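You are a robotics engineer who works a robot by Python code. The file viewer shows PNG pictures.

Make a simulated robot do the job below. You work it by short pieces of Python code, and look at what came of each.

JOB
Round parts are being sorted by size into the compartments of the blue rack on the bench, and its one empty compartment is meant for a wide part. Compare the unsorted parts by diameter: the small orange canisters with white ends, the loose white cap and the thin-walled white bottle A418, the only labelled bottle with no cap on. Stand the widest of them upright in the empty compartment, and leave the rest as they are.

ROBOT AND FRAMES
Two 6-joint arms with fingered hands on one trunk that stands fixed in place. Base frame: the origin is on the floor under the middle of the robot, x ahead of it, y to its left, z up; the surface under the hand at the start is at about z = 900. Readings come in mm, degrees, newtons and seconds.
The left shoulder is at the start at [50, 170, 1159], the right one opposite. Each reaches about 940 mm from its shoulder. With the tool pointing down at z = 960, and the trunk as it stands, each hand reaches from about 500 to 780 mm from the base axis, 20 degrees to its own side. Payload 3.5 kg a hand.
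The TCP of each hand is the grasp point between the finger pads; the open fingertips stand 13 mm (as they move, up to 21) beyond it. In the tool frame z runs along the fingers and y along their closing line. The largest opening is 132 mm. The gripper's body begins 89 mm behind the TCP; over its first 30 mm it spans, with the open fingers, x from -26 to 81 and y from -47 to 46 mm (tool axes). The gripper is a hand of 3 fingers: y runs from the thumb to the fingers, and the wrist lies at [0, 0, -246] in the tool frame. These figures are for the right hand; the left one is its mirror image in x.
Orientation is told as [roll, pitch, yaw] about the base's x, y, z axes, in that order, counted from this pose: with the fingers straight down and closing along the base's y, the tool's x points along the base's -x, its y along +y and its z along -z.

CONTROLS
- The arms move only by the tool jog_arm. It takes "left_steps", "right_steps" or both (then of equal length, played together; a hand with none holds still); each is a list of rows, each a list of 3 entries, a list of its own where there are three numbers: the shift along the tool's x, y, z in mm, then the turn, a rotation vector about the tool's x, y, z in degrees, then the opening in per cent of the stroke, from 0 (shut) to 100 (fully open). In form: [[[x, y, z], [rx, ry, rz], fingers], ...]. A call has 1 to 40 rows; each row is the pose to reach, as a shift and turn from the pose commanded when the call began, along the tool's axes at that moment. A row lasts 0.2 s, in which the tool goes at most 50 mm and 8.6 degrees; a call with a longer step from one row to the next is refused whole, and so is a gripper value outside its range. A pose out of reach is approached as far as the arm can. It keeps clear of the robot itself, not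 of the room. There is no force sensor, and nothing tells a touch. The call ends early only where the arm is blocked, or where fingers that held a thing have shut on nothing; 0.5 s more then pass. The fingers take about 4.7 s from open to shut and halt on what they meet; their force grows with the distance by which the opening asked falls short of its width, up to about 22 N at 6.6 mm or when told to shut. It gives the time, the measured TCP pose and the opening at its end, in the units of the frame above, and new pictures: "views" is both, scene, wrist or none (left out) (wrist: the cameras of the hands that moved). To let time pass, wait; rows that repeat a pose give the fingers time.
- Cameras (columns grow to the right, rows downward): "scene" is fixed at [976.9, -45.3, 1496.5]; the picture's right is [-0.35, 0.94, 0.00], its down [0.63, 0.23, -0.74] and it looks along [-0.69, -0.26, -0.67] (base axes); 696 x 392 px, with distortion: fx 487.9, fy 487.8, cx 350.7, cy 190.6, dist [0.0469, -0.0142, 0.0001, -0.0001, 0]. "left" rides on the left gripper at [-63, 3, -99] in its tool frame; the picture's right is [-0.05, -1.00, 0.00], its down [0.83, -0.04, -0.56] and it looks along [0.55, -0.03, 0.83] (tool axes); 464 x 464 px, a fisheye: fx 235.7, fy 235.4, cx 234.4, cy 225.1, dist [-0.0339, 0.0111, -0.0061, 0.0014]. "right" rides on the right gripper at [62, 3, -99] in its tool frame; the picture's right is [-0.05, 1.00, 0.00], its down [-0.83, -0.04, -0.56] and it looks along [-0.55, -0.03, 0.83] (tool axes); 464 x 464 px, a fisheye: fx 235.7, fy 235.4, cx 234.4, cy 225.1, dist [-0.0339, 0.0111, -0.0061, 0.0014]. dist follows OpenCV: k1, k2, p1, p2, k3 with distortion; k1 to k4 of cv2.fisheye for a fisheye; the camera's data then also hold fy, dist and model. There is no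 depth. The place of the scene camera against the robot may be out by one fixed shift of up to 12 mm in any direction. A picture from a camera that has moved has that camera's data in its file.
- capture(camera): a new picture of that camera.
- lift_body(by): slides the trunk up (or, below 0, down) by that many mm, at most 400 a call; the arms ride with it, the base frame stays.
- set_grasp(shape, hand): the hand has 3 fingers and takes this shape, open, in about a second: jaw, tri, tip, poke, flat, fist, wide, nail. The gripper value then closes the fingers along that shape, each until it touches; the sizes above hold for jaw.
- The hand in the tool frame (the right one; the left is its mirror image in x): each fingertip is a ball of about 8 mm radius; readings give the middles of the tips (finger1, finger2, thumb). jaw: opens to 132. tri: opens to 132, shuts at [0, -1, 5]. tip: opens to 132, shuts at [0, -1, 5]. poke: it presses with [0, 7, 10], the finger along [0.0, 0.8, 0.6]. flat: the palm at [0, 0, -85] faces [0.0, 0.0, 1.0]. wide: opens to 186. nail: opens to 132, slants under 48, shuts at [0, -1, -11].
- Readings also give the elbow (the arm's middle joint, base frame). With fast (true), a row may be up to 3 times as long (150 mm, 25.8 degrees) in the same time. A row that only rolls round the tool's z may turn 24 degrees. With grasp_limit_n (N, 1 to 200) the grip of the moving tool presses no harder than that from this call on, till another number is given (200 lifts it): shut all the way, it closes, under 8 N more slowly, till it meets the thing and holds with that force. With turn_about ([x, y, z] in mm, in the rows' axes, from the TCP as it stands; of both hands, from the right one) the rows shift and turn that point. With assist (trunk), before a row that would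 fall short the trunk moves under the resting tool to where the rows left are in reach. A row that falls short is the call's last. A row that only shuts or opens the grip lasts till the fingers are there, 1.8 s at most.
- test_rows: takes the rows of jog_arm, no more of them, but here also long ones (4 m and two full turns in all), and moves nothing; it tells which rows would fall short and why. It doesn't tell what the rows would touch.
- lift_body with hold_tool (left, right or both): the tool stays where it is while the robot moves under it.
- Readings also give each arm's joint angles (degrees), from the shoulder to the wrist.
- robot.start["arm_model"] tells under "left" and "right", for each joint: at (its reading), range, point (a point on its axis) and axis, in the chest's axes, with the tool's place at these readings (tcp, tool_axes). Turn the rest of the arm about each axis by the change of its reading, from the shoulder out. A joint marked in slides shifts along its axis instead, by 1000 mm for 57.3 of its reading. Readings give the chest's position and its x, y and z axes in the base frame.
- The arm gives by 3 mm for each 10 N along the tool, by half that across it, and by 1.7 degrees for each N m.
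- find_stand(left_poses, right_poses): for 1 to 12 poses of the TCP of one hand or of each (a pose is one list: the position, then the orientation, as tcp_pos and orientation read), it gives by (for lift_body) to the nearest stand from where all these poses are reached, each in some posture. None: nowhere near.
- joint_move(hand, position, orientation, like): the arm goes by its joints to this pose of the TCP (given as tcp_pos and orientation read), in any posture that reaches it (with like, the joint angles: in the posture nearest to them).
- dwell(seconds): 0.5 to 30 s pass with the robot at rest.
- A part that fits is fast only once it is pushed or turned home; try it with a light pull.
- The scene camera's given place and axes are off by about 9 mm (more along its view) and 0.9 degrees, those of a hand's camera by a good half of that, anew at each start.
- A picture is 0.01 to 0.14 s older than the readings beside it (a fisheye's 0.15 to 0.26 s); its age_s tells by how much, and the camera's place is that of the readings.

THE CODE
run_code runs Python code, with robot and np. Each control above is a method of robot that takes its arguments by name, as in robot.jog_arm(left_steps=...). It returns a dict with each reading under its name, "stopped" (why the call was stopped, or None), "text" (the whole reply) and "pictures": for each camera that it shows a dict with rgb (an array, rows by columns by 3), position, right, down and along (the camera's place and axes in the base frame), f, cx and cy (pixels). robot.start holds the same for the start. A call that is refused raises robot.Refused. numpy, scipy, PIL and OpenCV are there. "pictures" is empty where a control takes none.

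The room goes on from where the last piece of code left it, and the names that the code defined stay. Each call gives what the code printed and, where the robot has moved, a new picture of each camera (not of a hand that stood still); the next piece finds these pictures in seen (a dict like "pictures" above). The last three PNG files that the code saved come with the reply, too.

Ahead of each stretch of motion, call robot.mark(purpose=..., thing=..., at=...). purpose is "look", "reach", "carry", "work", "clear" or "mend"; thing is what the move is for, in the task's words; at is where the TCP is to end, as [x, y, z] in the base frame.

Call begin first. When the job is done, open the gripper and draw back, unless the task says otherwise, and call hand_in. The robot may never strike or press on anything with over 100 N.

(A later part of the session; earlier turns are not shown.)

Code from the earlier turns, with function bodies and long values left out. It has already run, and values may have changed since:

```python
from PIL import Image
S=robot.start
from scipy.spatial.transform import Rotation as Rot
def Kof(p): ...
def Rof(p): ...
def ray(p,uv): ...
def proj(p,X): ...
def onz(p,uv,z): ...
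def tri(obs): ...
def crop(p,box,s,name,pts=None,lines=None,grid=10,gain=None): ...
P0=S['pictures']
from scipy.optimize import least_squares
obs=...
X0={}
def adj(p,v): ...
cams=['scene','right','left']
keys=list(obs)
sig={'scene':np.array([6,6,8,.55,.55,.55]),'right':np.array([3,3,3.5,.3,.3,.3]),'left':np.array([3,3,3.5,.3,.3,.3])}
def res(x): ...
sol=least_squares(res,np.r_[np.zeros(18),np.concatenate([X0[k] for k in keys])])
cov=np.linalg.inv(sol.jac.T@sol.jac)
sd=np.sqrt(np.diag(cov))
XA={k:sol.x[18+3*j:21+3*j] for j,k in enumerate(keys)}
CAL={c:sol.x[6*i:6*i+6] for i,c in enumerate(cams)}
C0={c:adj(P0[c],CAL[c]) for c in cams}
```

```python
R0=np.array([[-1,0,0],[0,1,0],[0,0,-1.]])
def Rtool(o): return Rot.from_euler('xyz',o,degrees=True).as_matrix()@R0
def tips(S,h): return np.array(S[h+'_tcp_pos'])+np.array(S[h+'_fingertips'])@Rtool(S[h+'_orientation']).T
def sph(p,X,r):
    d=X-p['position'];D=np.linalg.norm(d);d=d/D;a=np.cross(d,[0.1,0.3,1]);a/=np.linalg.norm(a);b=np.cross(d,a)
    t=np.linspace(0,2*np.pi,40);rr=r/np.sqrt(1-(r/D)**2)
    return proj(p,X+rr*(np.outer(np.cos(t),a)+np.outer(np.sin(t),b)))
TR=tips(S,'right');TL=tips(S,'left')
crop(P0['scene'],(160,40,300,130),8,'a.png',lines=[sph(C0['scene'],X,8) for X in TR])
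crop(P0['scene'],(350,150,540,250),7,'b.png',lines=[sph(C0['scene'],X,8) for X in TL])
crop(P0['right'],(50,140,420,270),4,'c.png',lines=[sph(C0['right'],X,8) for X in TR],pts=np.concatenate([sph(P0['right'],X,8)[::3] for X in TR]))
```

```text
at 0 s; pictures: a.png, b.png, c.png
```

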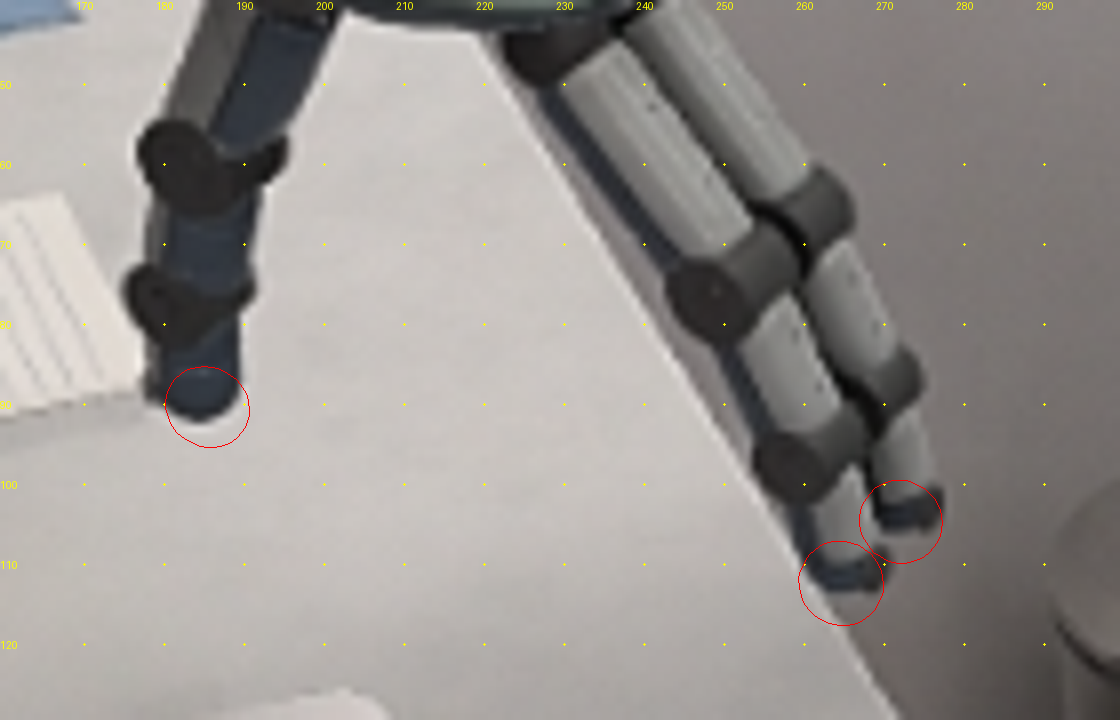

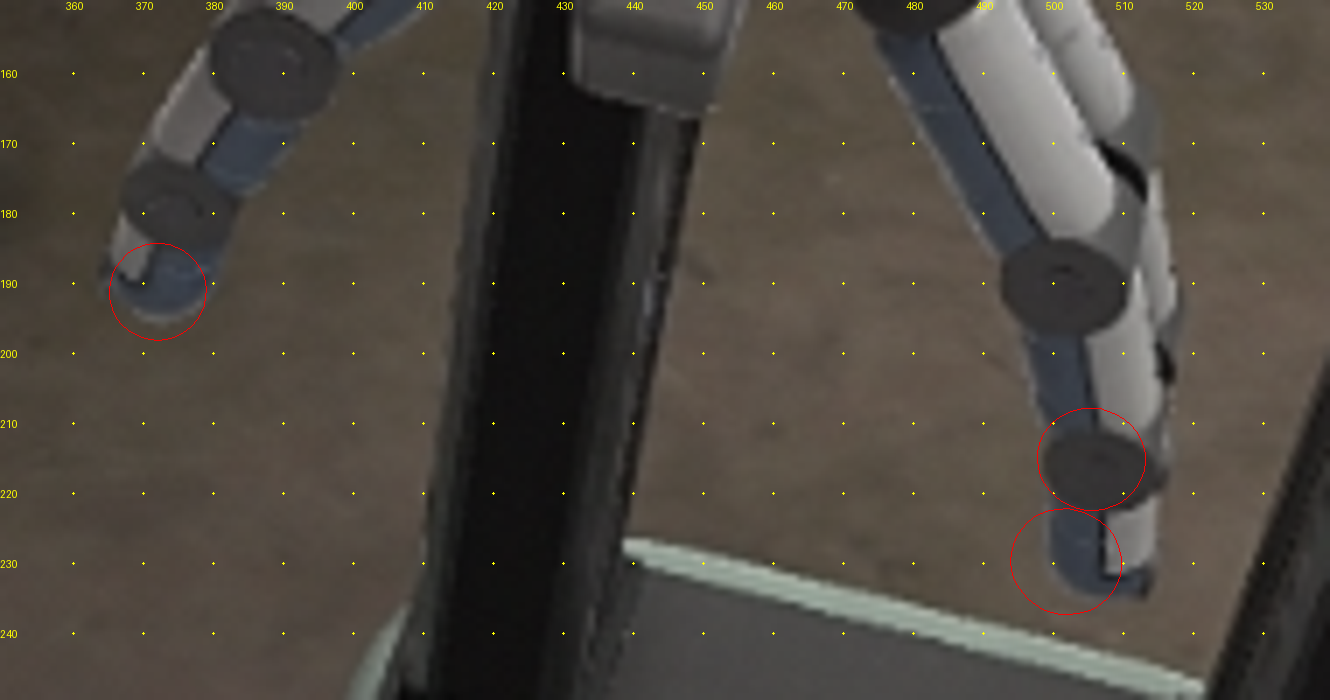

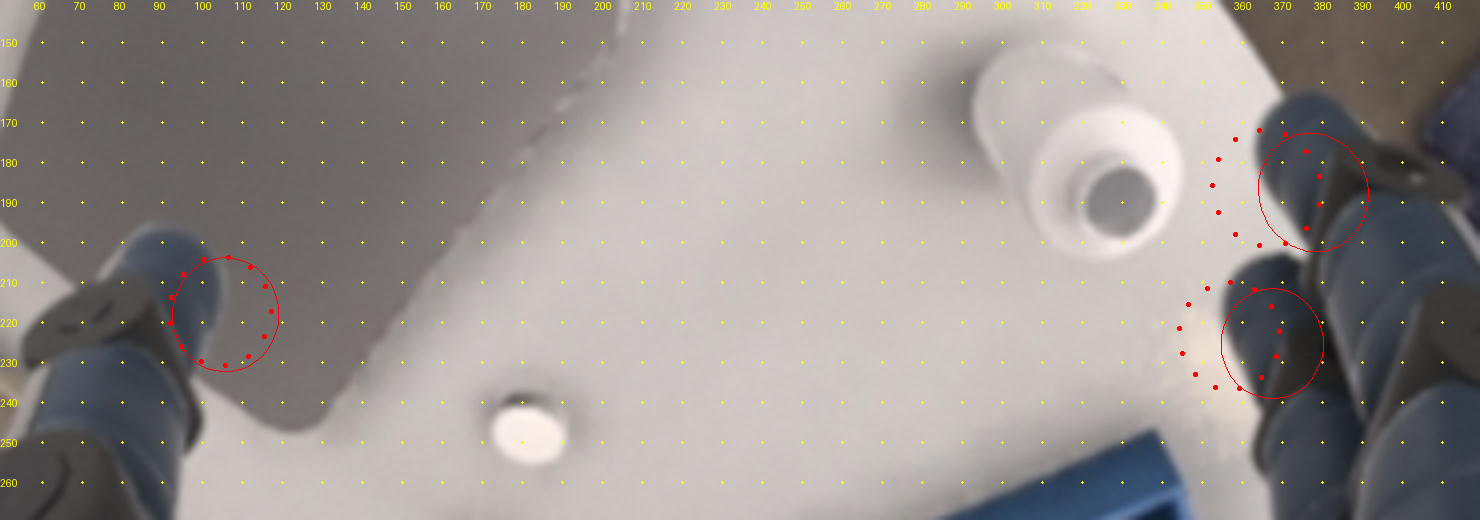

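```python
def multi(items,name):
    ims=[]
    for it in items:
        crop(it[0],it[1],it[2],'/tmp/_t.jpg.bmp',**(it[3] if len(it)>3 else {})); ims.append(Image.open('/tmp/_t.jpg.bmp').copy())
    W=sum(i.width for i in ims)+5*len(ims);H=max(i.height for i in ims);o=Image.new('RGB',(W,H));x=0
    for i in ims:o.paste(i,(x,0));x+=i.width+5
    o.save(name)
g={'gain':(0,170)}
multi([(P0['right'],(55,180,125,260),9,g),(P0['right'],(340,150,410,250),9,g)],'a.png')
multi([(P0['left'],(70,170,140,260),9,g),(P0['left'],(330,195,400,275),9,g)],'b.png')
multi([(P0['left'],(400,285,464,360),10,{'lines':[sph(C0['left'],X,8) for X in TR]})],'c.png')
print(proj(P0['left'],TL),proj(P0['right'],TR))
```

```text
[[100.7956166  191.9215401 ]
 [107.83374793 227.61857549]
 [360.27729823 220.67057201]] [[366.1686751  186.51697102]
 [356.97321996 223.5509335 ]
 [104.56393242 217.26876687]]
at 0 s; pictures: a.png, b.png, c.png
```

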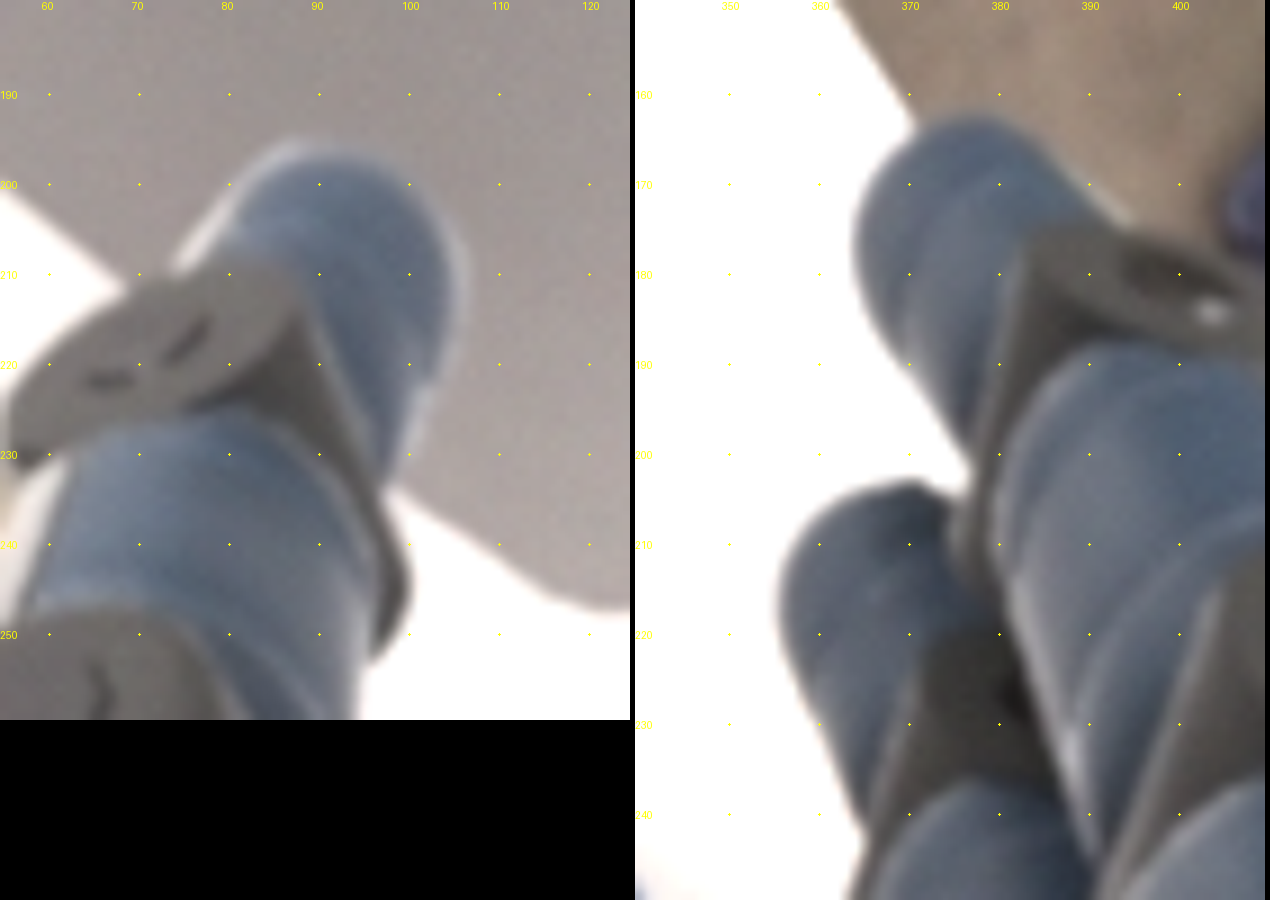

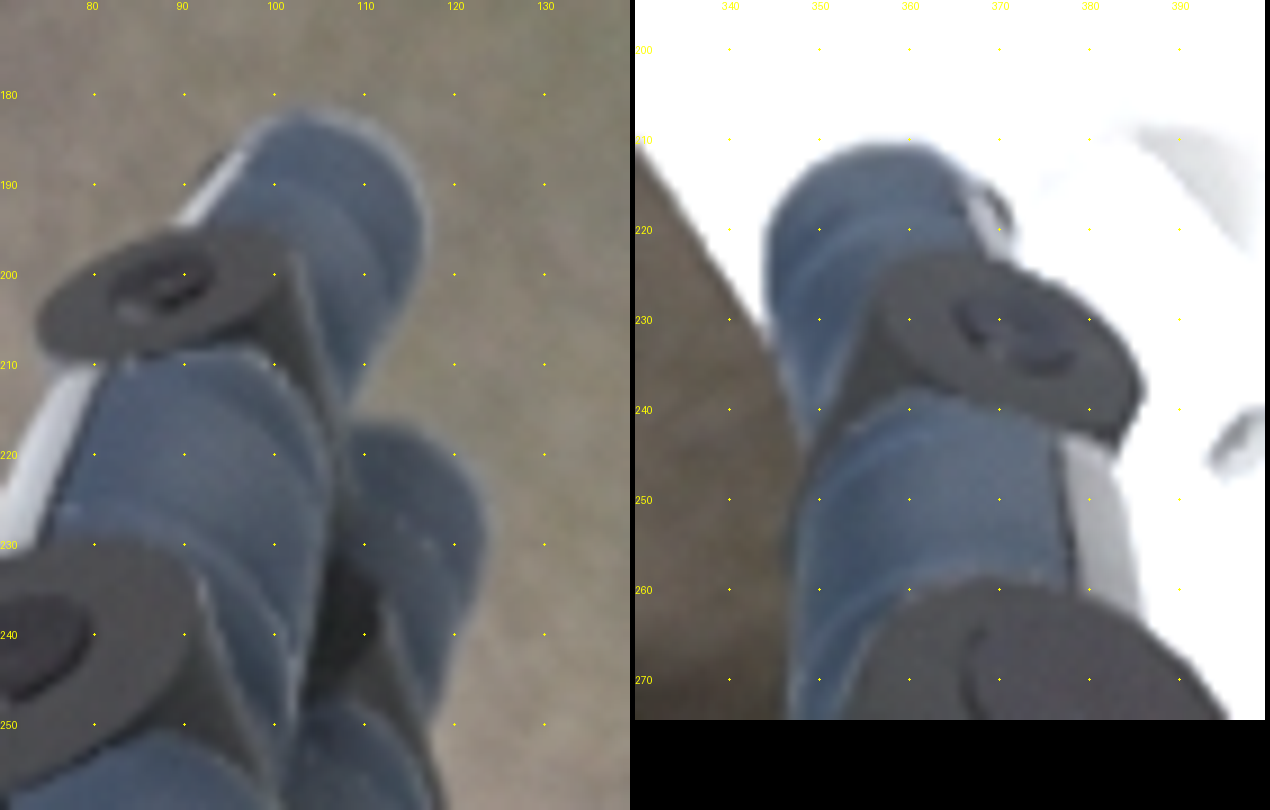

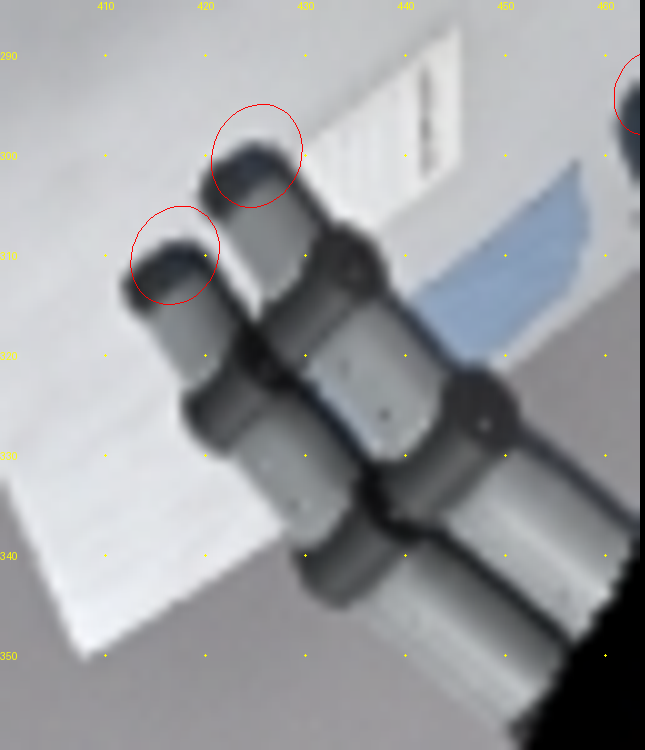

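```python
nomtips={'right':np.array([[12,74,5],[-12,74,5],[0,-75,4.]]),'left':np.array([[-12,74,5],[12,74,5],[0,-75,4.]])}
tipobs=[('right','right',0,(377.5,177),1.5),('right','right',1,(368,216.5),1.5),('right','right',2,(92.5,210),1.5),
('left','left',0,(104.5,195),1.5),('left','left',1,(112,229),1.5),('left','left',2,(356.5,223),1.5),
('scene','right',2,(184.3,87.0),1.2),('scene','right',1,(265,108.5),1.2),('scene','right',0,(272.5,101.2),1.2),
('scene','left',2,(372.8,188.3),1.2),('scene','left',0,(506.5,227.7),1.2),
('left','right',1,(425.5,304.),1.5),('left','right',0,(417.5,313.7),1.5)]
sig['scene']=np.array([8,8,10,.55,.55,.55])
def res(x):
    r=[];C={c:adj(P0[c],x[6*i:6*i+6]) for i,c in enumerate(cams)}
    for i,c in enumerate(cams): r+=list(x[6*i:6*i+6]/sig[c])
    for j,k in enumerate(keys):
        for c,uv in obs[k].items(): r+=list((proj(C[c],x[18+3*j:21+3*j])[0]-uv)/0.4)
    dy,dz=x[-2:]; r+=[dy/1.5,dz/4]
    for c,h,i,uv,s in tipobs:
        t=nomtips[h][i]+[0,np.sign(nomtips[h][i][1])*dy,dz]
        X=np.array(S[h+'_tcp_pos'])+Rtool(S[h+'_orientation'])@t
        r+=list((proj(C[c],X)[0]-uv)/s)
    return np.array(r)
sol=least_squares(res,np.r_[sol.x[:18+3*len(keys)],0,0])
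print(sol.cost,sol.x[:18].reshape(3,6).round(2),sol.x[-2:],sol.fun[-26:].round(1))
cov=np.linalg.inv(sol.jac.T@sol.jac); sd=np.sqrt(np.diag(cov))
XA={k:sol.x[18+3*j:21+3*j] for j,k in enumerate(keys)}
for j,k in enumerate(keys): print(k,XA[k].round(1),sd[18+3*j:21+3*j].round(1))
CAL={c:sol.x[6*i:6*i+6] for i,c in enumerate(cams)}
C0={c:adj(P0[c],CAL[c]) for c in cams}
sc=C0['scene']
zt=np.mean([XA[k][2] for k in('cA','cB','cC','x1','m1','m2')])
inner=np.array([onz(sc,uv,zt) for uv in[(231.5,304.8),(270.7,301.3),(270.3,335.5),(228.3,339.5)]]);print(inner.round(1),inner.mean(0),np.linalg.norm(inner-np.roll(inner,1,0),axis=1))
print('cap',np.linalg.norm(onz(sc,(135,227),XA['cap'][2])-onz(sc,(153,224.5),XA['cap'][2])))
print('can',np.linalg.norm(onz(sc,(91,246),XA['can0'][2])-onz(sc,(101,244.5),XA['can0'][2])))
def circ(p,c,r):
    t=np.linspace(0,2*np.pi,60);return proj(p,np.array(c)+r*np.stack([np.cos(t),np.sin(t),0*t],1))
m=XA['mouth'];ztab=(XA['cAb'][2]+XA['cCb'][2])/2;print(ztab)
def bott(p,m=m,r=23,h=m[2]-ztab): return [circ(p,m,10),circ(p,m-[0,0,14],r),circ(p,m-[0,0,h],r)]
multi([(C0['scene'],(245,160,310,230),9,{'lines':bott(C0['scene']),'gain':(100,255)}),(C0['right'],(280,135,360,215),8,{'lines':bott(C0['right']),'gain':(100,255)})],'a.png')
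```

```text
21.934396280698586 [[ 1.627e+01 -4.500e-01  2.425e+01  3.500e-01  8.300e-01  2.000e-01]
 [ 4.300e-01  4.250e+00  1.071e+01 -1.000e-01 -2.000e-02 -2.500e-01]
 [ 4.900e-01  1.300e-01 -7.080e+00  1.300e-01 -1.300e-01  9.000e-02]] [ 0.22467887 -2.11617022] [-0.1 -0.1 -0.1  0.4  0.4  0.5 -0.4 -0.2  0.2  0.1  0.2  0.7  0.1 -0.1
  0.   0.5 -0.3  0.1 -0.  -0.4 -0.4  0.5 -0.8 -0.5 -0.7 -0.4]
mouth [ 431.3 -351.5  972.1] [0.7 0.6 2.2]
cap [ 546.9 -529.9  911.5] [0.9 1.2 2.5]
can0 [ 610.5 -564.5  919.6] [1.  1.3 2.5]
can1 [ 606.5 -300.2  923.8] [0.9 0.9 2.4]
can2 [ 631.  -350.7  924. ] [0.9 1.  2.4]
can3 [ 655.7 -401.4  924.1] [0.9 1.1 2.4]
b1 [ 682.5 -325.5  980.9] [0.9 1.  2.3]
b2 [ 707.4 -376.2  981.1] [1.  1.1 2.4]
cA [ 565.6 -286.3  936.3] [0.8 0.8 2.3]
cB [ 640.9 -442.8  935.8] [0.9 1.1 2.4]
cC [ 672.4 -233.8  936.8] [1.  0.9 2.4]
x1 [ 644.6 -312.7  936.2] [0.9 0.9 2.4]
m1 [ 593.8 -337.6  936.1] [0.9 0.9 2.3]
m2 [ 620.4 -262.4  935.9] [0.9 0.8 2.4]
cAb [ 566.6 -285.9  900.3] [1.  0.9 2.4]
cCb [ 672.8 -233.8  902.6] [1.1 1.  2.7]
btn [ 308.2 -583.1  920.3] [1.3 1.7 3. ]
estop [202.6  49.9 257.1] [3.7 2.9 7.1]
led [202.5 -48.8 253.2] [3.7 2.6 7.3]
[[ 646.2 -309.8  936.2]
 [ 623.9 -263.8  936.2]
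 [ 669.9 -241.1  936.2]
 [ 692.3 -287.4  936.2]] [ 658.06783739 -275.49960909  936.18410468] [51.18611019 51.11897397 51.26780473 51.46349562]
cap 27.162690786045374
can 13.919201016853451
901.4458049359479
at 0 s; pictures: a.png
```

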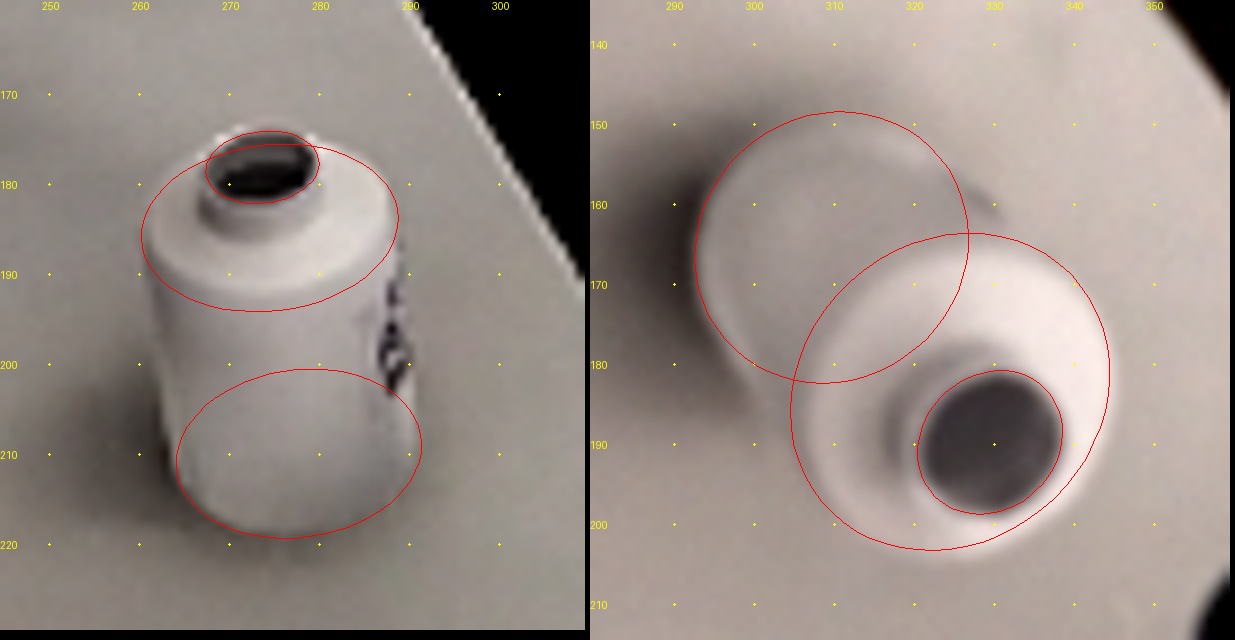

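```python
cmd={'p':np.array(S['right_tcp_pos'],float),'R':Rtool(S['right_orientation'])}
def rows_of(poses):
    out=[]
    for p,R,g in poses:
        out.append([(cmd['R'].T@(np.array(p)-cmd['p'])).round(3).tolist(),np.degrees(Rot.from_matrix(cmd['R'].T@R).as_rotvec()).round(3).tolist(),float(round(g,2))])
    return out
def show(r):
    for k in('stopped','clock','right_tcp_pos','right_orientation','right_grip_width','right_fingertips','right_joint angles','left_tcp_pos','chest position'): print(k,r.get(k))
def go(poses,**kw):
    r=robot.jog_arm(right_steps=rows_of(poses),views='both',**kw)
    cmd['p']=np.array(poses[-1][0],float);cmd['R']=poses[-1][1];show(r);return r
def ss(t): return t*t*(3-2*t)
u=XA['cC']-XA['cA'];v=XA['cA']-XA['cB']
ang=(np.degrees(np.arctan2(u[1],u[0]))+np.degrees(np.arctan2(v[1],v[0]))-90)/2;YAW=ang-90;print(ang,YAW)
RG=Rtool([0,0,YAW])
B=XA['mouth'].copy();CC=inner.mean(0)
test=[([B[0],B[1],1015],RG,57),([B[0],B[1],958],RG,57),([B[0],B[1],1010],RG,57),([CC[0],CC[1],1020],RG,35),([CC[0],CC[1],960],RG,35),([CC[0],CC[1],1060],RG,57)]
print(robot.test_rows(right_steps=rows_of(test))['text'])
# floor of the compartment
print(tri([(C0['scene'],(235.2,317.3))]+[(dict(position=inner[0],right=np.array([1,0,0.]),down=np.array([0,-1,0.]),along=np.array([0,0,-1.]),f=100,fy=100,cx=0,cy=0,dist=np.zeros(5),model='radial'),(0,0))]))
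```

```text
25.95330359060374 -64.04669640939626
every row is in reach
right fingertips at the last pose, as now bent (base frame): [[720.0, -231.0, 1057.0], [731.0, -253.0, 1057.0], [591.0, -307.0, 1058.0]]
(array([ 646.04204453, -309.5320251 ,  907.22082083]), [0.3, 0.3])
at 0 s; pictures: scene
```

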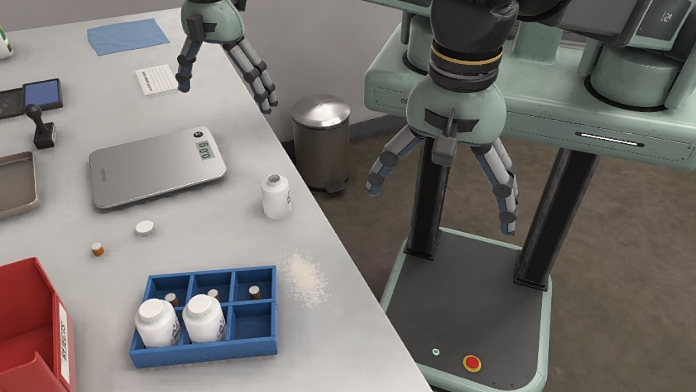

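```python
ey=RG[:,1];ex=RG[:,0]
G=np.array([B[0],B[1],0])-0.7*ey;G[2]=960
robot.mark(purpose='reach',thing='white bottle A418',at=G.round(1).tolist())
p0=cmd['p'].copy();p1=np.array([G[0],G[1],1003.]);N=13;poses=[]
for i in range(1,N+1):
    t=i/N;s=ss(t);c=np.array([p1[0],p1[1],p0[2]-15])
    p=(1-s)**2*p0+2*s*(1-s)*c+s*s*p1
    poses.append((p,Rtool([0,0,YAW*s]),100+(54-100)*t))
r1=go(poses)
```

```text
stopped None
clock 3.9
right_tcp_pos [430.7, -350.8, 1003.4]
right_orientation [0.2, -0.2, -64.1]
right_grip_width 70.3
right_fingertips [[12.2, 42.5, 5.5], [-12.2, 42.8, 6.0], [0.2, -43.7, 3.7]]
right_joint angles [25.4, 102.4, 0.0, 0.6, 0.1, -102.2, -51.3]
left_tcp_pos [552.5, -75.3, 1115.4]
chest position [-0.8, 0.3, 1158.2]
at 4 s; pictures: scene, right
```

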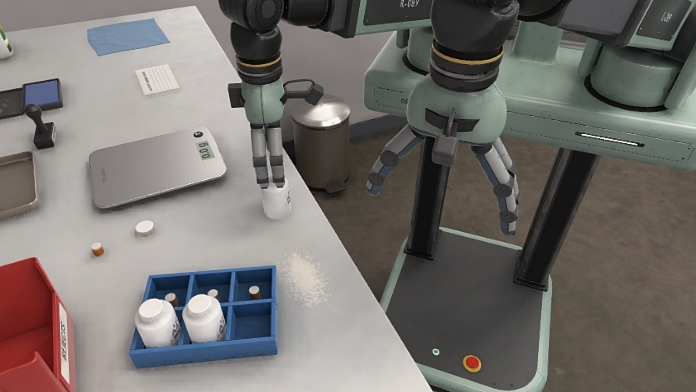

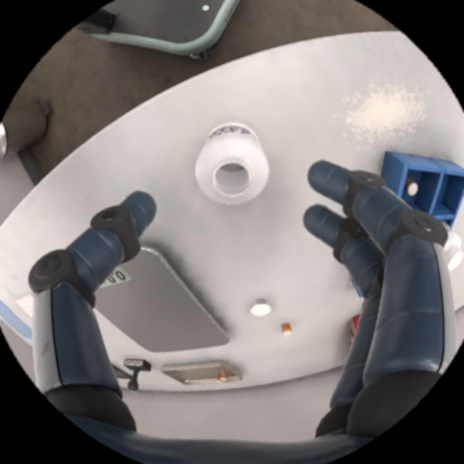

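```python
P1=dict(seen);c1=adj(P1['right'],CAL['right'])
multi([(c1,(185,110,280,215),8,{'lines':bott(c1,r=22.5),'gain':(100,255)}),(c1,(185,110,280,215),6,{'grid':0})],'a.png')
crop(c1,(150,285,310,395),7,'b.png',pts=proj(c1,[XA['cap'],XA['can0']]))
crop(c1,(370,135,464,275),7,'c.png',pts=proj(c1,[XA[k] for k in('cA','cAb','can1','m2','b1','x1')]))
```

```text
at 4 s; pictures: a.png, b.png, c.png
```

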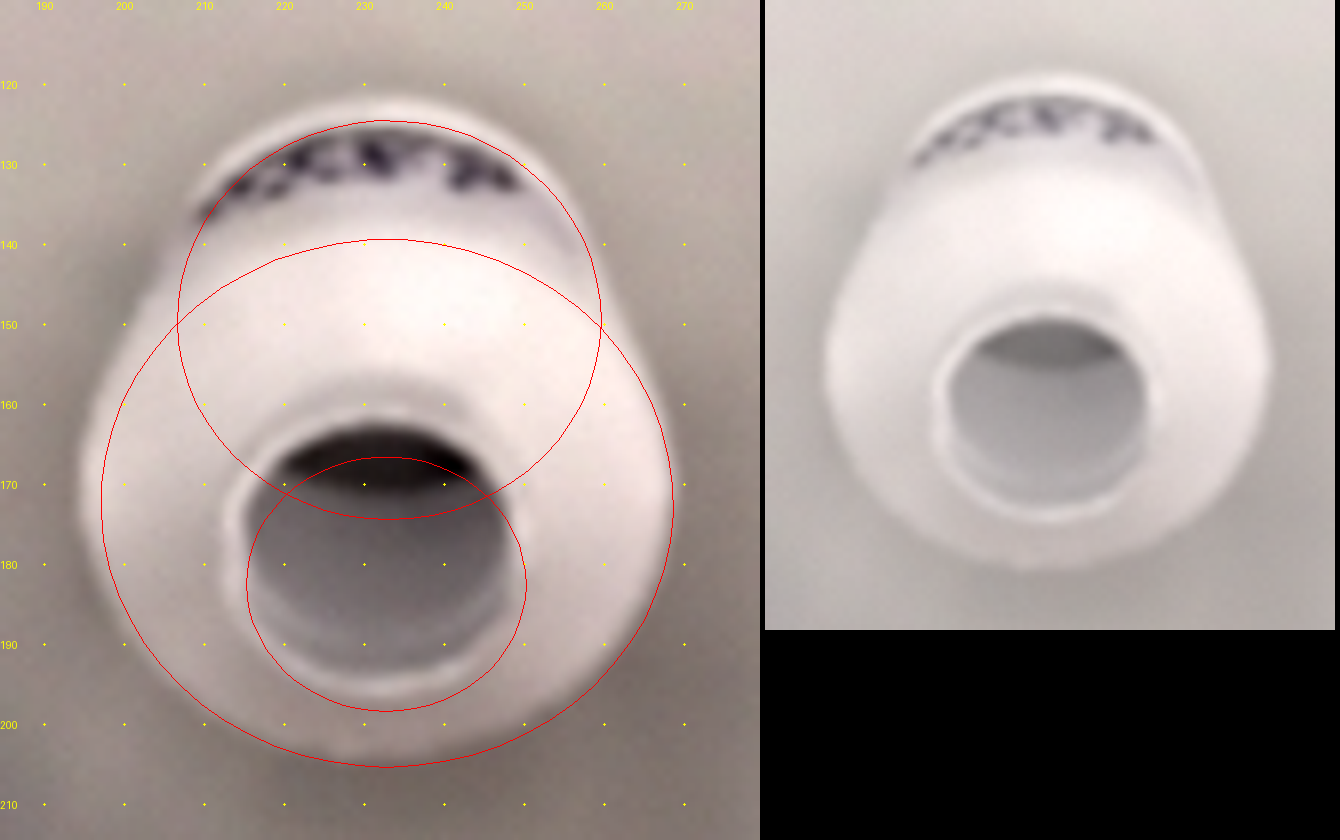

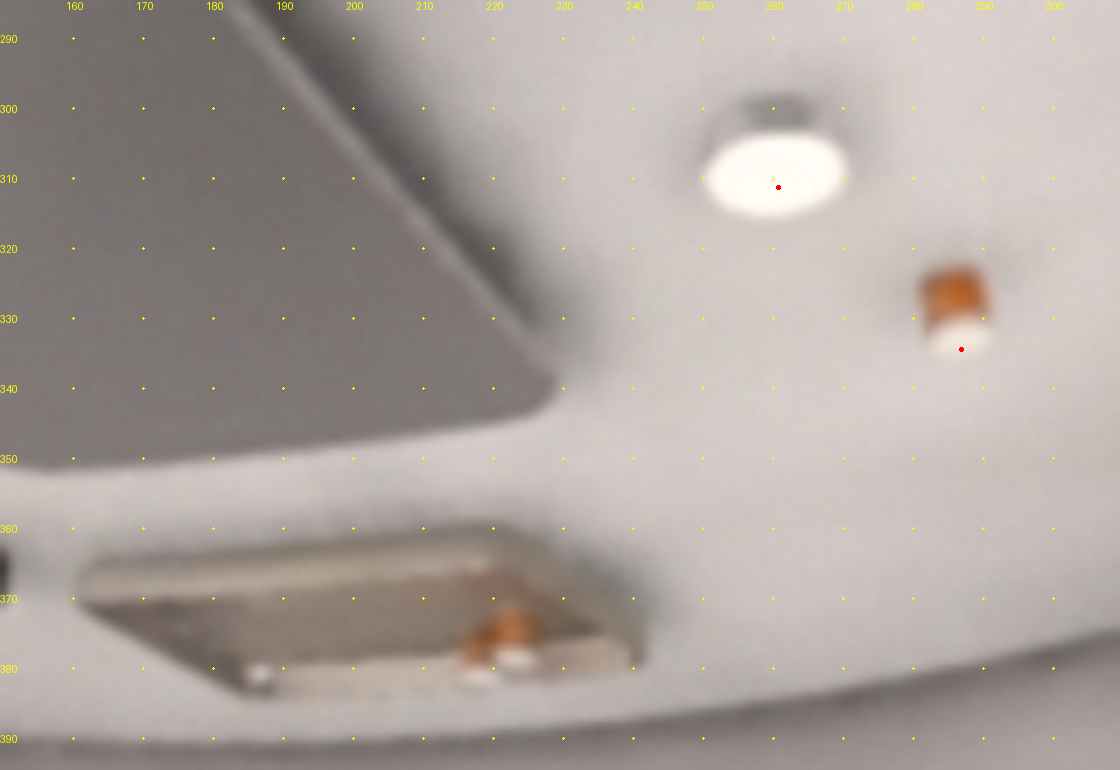

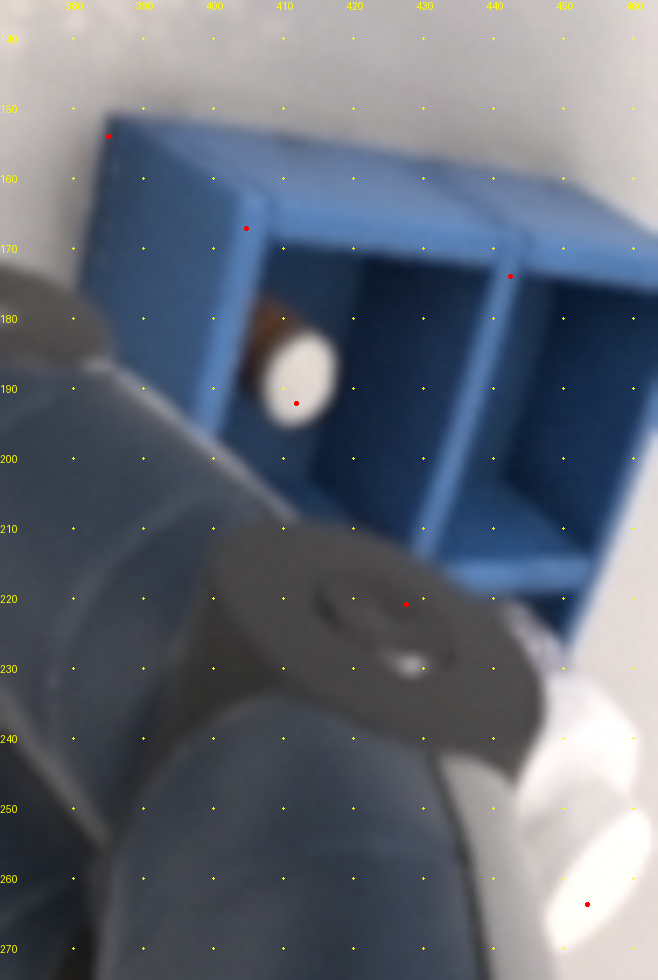

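```python
for rr,P in((S,P0),(r1,P1),(r1,r1['pictures'])):
    Rt=Rtool(rr['right_orientation']);print(Rt.T@(P['right']['position']-rr['right_tcp_pos']),(Rt.T@Rof(P['right'])).round(4).tolist())
views={'scene':('scene',P0['scene']),'right':('right',P0['right']),'left':('left',P0['left']),'r1':('right',P1['right'])}
for k,uv in {'mouth':(231.6,178.2),'cap':(260.3,309.4),'can0':(286.7,332.9),'cA':(404.3,162.0),'cAb':(384.9,150.8),'can1':(412.4,188.7),'m2':(442.2,170.3),'cCb':(450,160.3),'b1':(455,260)}.items(): obs[k]['r1']=uv
# fingertip observations: (view, hand, reading, index, nominal tip, uv, sigma)
TO=[(c,h,S,nomtips[h][i],uv,s) for c,h,i,uv,s in tipobs]
def bundle():
    global XA,CAL,CV,sol
    keys=list(obs);vn=[v for v in views if v!='scene'];nv=len(vn);o=18+6*nv
    def cv(x):
        C={}
        for v,(c,p) in views.items():
            q=adj(p,x[6*cams.index(c):6*cams.index(c)+6])
            if v in vn: q=adj(q,x[18+6*vn.index(v):24+6*vn.index(v)])
            C[v]=q
        return C
    def res(x):
        r=[];C=cv(x)
        for i,c in enumerate(cams): r+=list(x[6*i:6*i+6]/sig[c])
        r+=list(x[18:o]/np.tile([.5,.5,.5,.1,.1,.1],nv))
        for j,k in enumerate(keys):
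            for c,uv in obs[k].items(): r+=list((proj(C[c],x[o+3*j:o+3+3*j])[0]-uv)/0.4)
        dy,dz=x[-2:]; r+=[dy/1.5,dz/4]
        for c,h,rd,t,uv,s in TO:
            t=np.array(t)+[0,np.sign(t[1])*dy,dz]
            X=np.array(rd[h+'_tcp_pos'])+Rtool(rd[h+'_orientation'])@t
            r+=list((proj(C[c],X)[0]-uv)/s)
        return np.array(r)
    x0=np.r_[np.concatenate([CAL[c] for c in cams]),np.zeros(6*nv),np.concatenate([XA[k] if k in XA else tri([(adj(views[v][1],CAL[views[v][0]]),uv) for v,uv in obs[k].items()])[0] for k in keys]),0,-2]
    sol=least_squares(res,x0,loss='soft_l1',f_scale=2)
    np.set_printoptions(suppress=True)
    print(sol.cost,sol.x[:o].reshape(-1,6).round(2),sol.x[-2:])
    sd=np.sqrt(np.diag(np.linalg.inv(sol.jac.T@sol.jac)))
    XA={k:sol.x[o+3*j:o+3+3*j] for j,k in enumerate(keys)}
    for j,k in enumerate(keys): print(k,XA[k].round(1),sd[o+3*j:o+3+3*j].round(1))
    CAL={c:sol.x[6*i:6*i+6] for i,c in enumerate(cams)};CV=cv(sol.x)
bundle()
m=XA['mouth'];ztab=(XA['cAb'][2]+XA['cCb'][2])/2
def bott(p,m,r=22.5,h=70): return [circ(p,m,9.6),circ(p,m-[0,0,12],r),circ(p,m-[0,0,h],r)]
multi([(CV['r1'],(185,110,280,215),7,{'lines':bott(CV['r1'],m),'gain':(100,255)}),(CV['right'],(280,135,360,215),8,{'lines':bott(CV['right'],m),'gain':(100,255)})],'a.png')
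s1=adj(P1['scene'],CAL['scene'])
crop(s1,(235,130,305,225),9,'b.png',lines=[sph(s1,X,8) for X in tips(r1,'right')]+bott(s1,m))
```

```text
[  60.7    4.1 -100.6] [[-0.0525, -0.8302, -0.555], [0.9986, -0.0449, -0.0273], [-0.0022, -0.5557, 0.8314]]
[ 62.13068022   4.00511523 -99.50410859] [[-0.0531, -0.8325, -0.5514], [0.9986, -0.0449, -0.0285], [-0.001, -0.5522, 0.8337]]
[ 62.13068022   4.00511523 -99.50410859] [[-0.0531, -0.8325, -0.5514], [0.9986, -0.0449, -0.0285], [-0.001, -0.5522, 0.8337]]
29.789408798729525 [[16.27  2.58 26.86  0.55  0.88  0.03]
 [ 0.58  4.81 12.78 -0.04  0.23 -0.15]
 [ 0.43 -0.86 -5.68 -0.08 -0.14 -0.02]
 [-0.12 -0.61 -0.18  0.05  0.03 -0.09]
 [ 0.01 -0.02 -0.09 -0.01 -0.02 -0.  ]
 [ 0.13  0.8   0.32 -0.05 -0.    0.07]] [-0.04505854 -1.21525653]
mouth [ 431.3 -350.7  971.4] [0.6 0.6 2.7]
cap [ 546.6 -528.   910.4] [0.8 1.  2.9]
can0 [ 609.9 -562.4  918.2] [0.9 1.2 2.9]
can1 [ 606.  -298.8  923.3] [0.8 0.7 2.8]
can2 [ 630.3 -349.2  923. ] [0.8 0.9 2.8]
can3 [ 655.  -399.7  923. ] [0.8 1.  2.8]
b1 [ 682.  -323.7  980. ] [0.8 0.8 2.8]
b2 [ 706.8 -374.6  979.6] [0.9 1.  2.8]
cA [ 564.8 -285.   935.1] [0.7 0.7 2.7]
cB [ 640.3 -441.   934.6] [0.8 1.  2.8]
cC [ 671.5 -232.5  936. ] [0.9 0.8 2.8]
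x1 [ 643.8 -311.3  935.2] [0.8 0.9 2.8]
m1 [ 593.2 -336.3  935.2] [0.8 0.8 2.8]
m2 [ 619.7 -261.3  935.1] [0.8 0.7 2.8]
cAb [ 566.1 -284.9  900. ] [0.8 0.7 2.8]
cCb [ 671.  -233.3  899.6] [0.9 0.8 2.8]
btn [ 309.4 -580.8  920.6] [1.1 1.5 3.3]
estop [201.6  50.  263.5] [3.1 2.8 6.5]
led [201.7 -48.1 259.7] [3.1 2.6 6.6]
at 4 s; pictures: a.png, b.png
```

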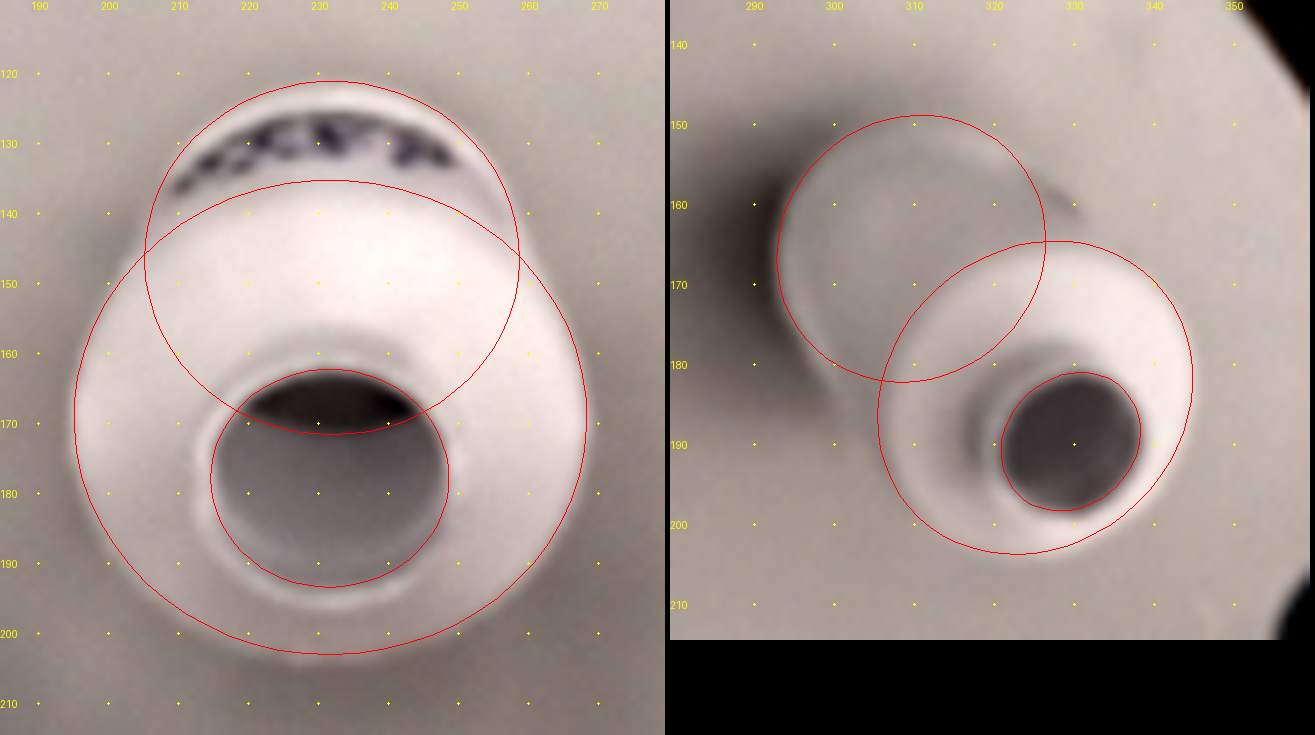

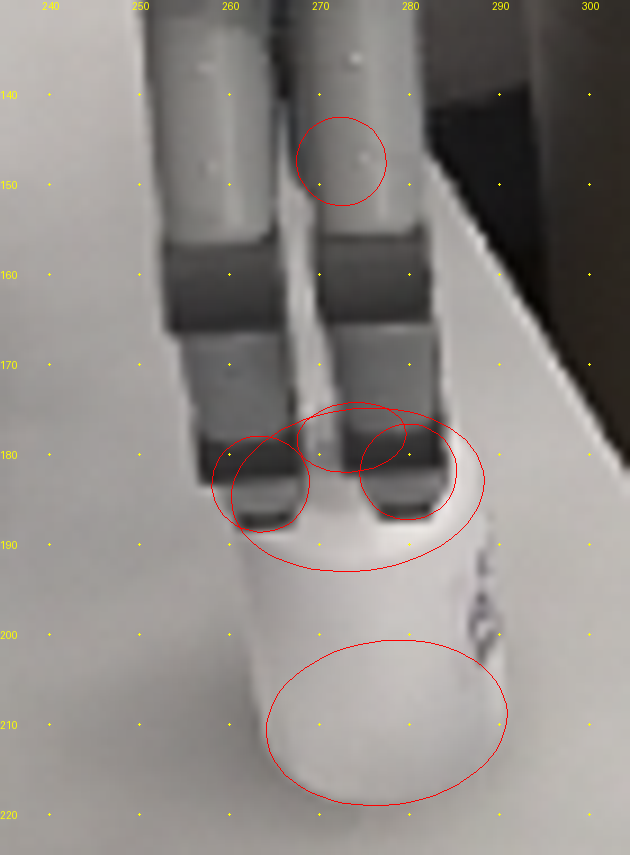

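```python
B=XA['mouth'].copy()
G=B-0.7*ey;G[2]=952.5
robot.mark(purpose='reach',thing='white bottle A418',at=G.round(1).tolist())
p0=cmd['p'].copy();N=5
poses=[(p0+(G-p0)*ss(i/N),RG,54-8*i/N) for i in range(1,N+1)]+[(G,RG,0)]
r2=go(poses,grasp_limit_n=4)
print(r2['text'])
```

```text
stopped None
clock 6.8
right_tcp_pos [430.8, -351.2, 954.2]
right_orientation [0.2, -0.2, -64.1]
right_grip_width 33.8
right_fingertips [[12.0, 24.9, 4.3], [-11.4, 26.5, 6.4], [0.0, -26.6, 4.9]]
right_joint angles [25.4, 95.8, 0.0, 0.2, 0.1, -95.6, -51.2]
left_tcp_pos [552.5, -75.3, 1115.4]
chest position [-0.8, 0.3, 1158.2]
clock: 6.8
left_tcp_pos: [552.5, -75.3, 1115.4]
left_orientation: [0.2, 0.0, 0.0]
left_grip_width: 132.2
left_shape: jaw
left_fingertips: [[-11.3, 73.5, 5.1], [12.5, 74.6, 4.9], [-0.6, -74.5, 4.3]]
left_joint angles: [-26.1, 110.1, 0.0, 10.1, 0.0, -110.1, 116.1]
left_elbow: [468.6, -36.0, 1327.9]
right_tcp_pos: [430.8, -351.2, 954.2]
right_orientation: [0.2, -0.2, -64.1]
right_grip_width: 33.8
right_shape: jaw
right_fingertips: [[12.0, 24.9, 4.3], [-11.4, 26.5, 6.4], [0.0, -26.6, 4.9]]
right_joint angles: [25.4, 95.8, 0.0, 0.2, 0.1, -95.6, -51.2]
right_elbow: [338.3, -311.3, 1192.4]
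right joints allow a turn about the tool's z of: [220.0, -120.0]
trunk travel left (down, up): [-644.0, 66.0]
chest position: [-0.8, 0.3, 1158.2]
chest axes: [[1.0, 0.0, 0.0], [0.0, 1.0, 0.0005], [0.0, -0.0005, 1.0]]
at 7 s; pictures: scene, right
```

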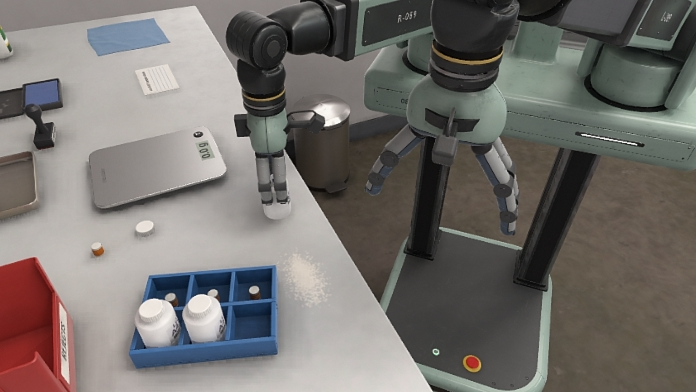

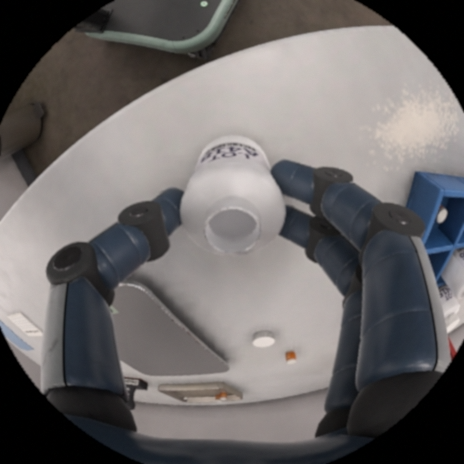

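```python
P2=dict(seen);c2=adj(P2['right'],CAL['right']);s2=adj(P2['scene'],CAL['scene'])
crop(c2,(150,120,330,270),7,'a.png',lines=bott(c2,m)+[sph(c2,X,8) for X in tips(r2,'right')])
Image.fromarray(P2['right']['rgb']).crop((150,120,330,270)).resize((1080,900),Image.LANCZOS).rotate(180).save('b.png')
crop(s2,(235,150,315,235),9,'c.png',lines=[sph(s2,X,8) for X in tips(r2,'right')]+bott(s2,m))
rr=robot.capture(camera='right');show(rr)
```

```text
stopped None
clock None
right_tcp_pos None
right_orientation None
right_grip_width None
right_fingertips None
right_joint angles None
left_tcp_pos None
chest position None
at 7 s; pictures: a.png, b.png, c.png
```

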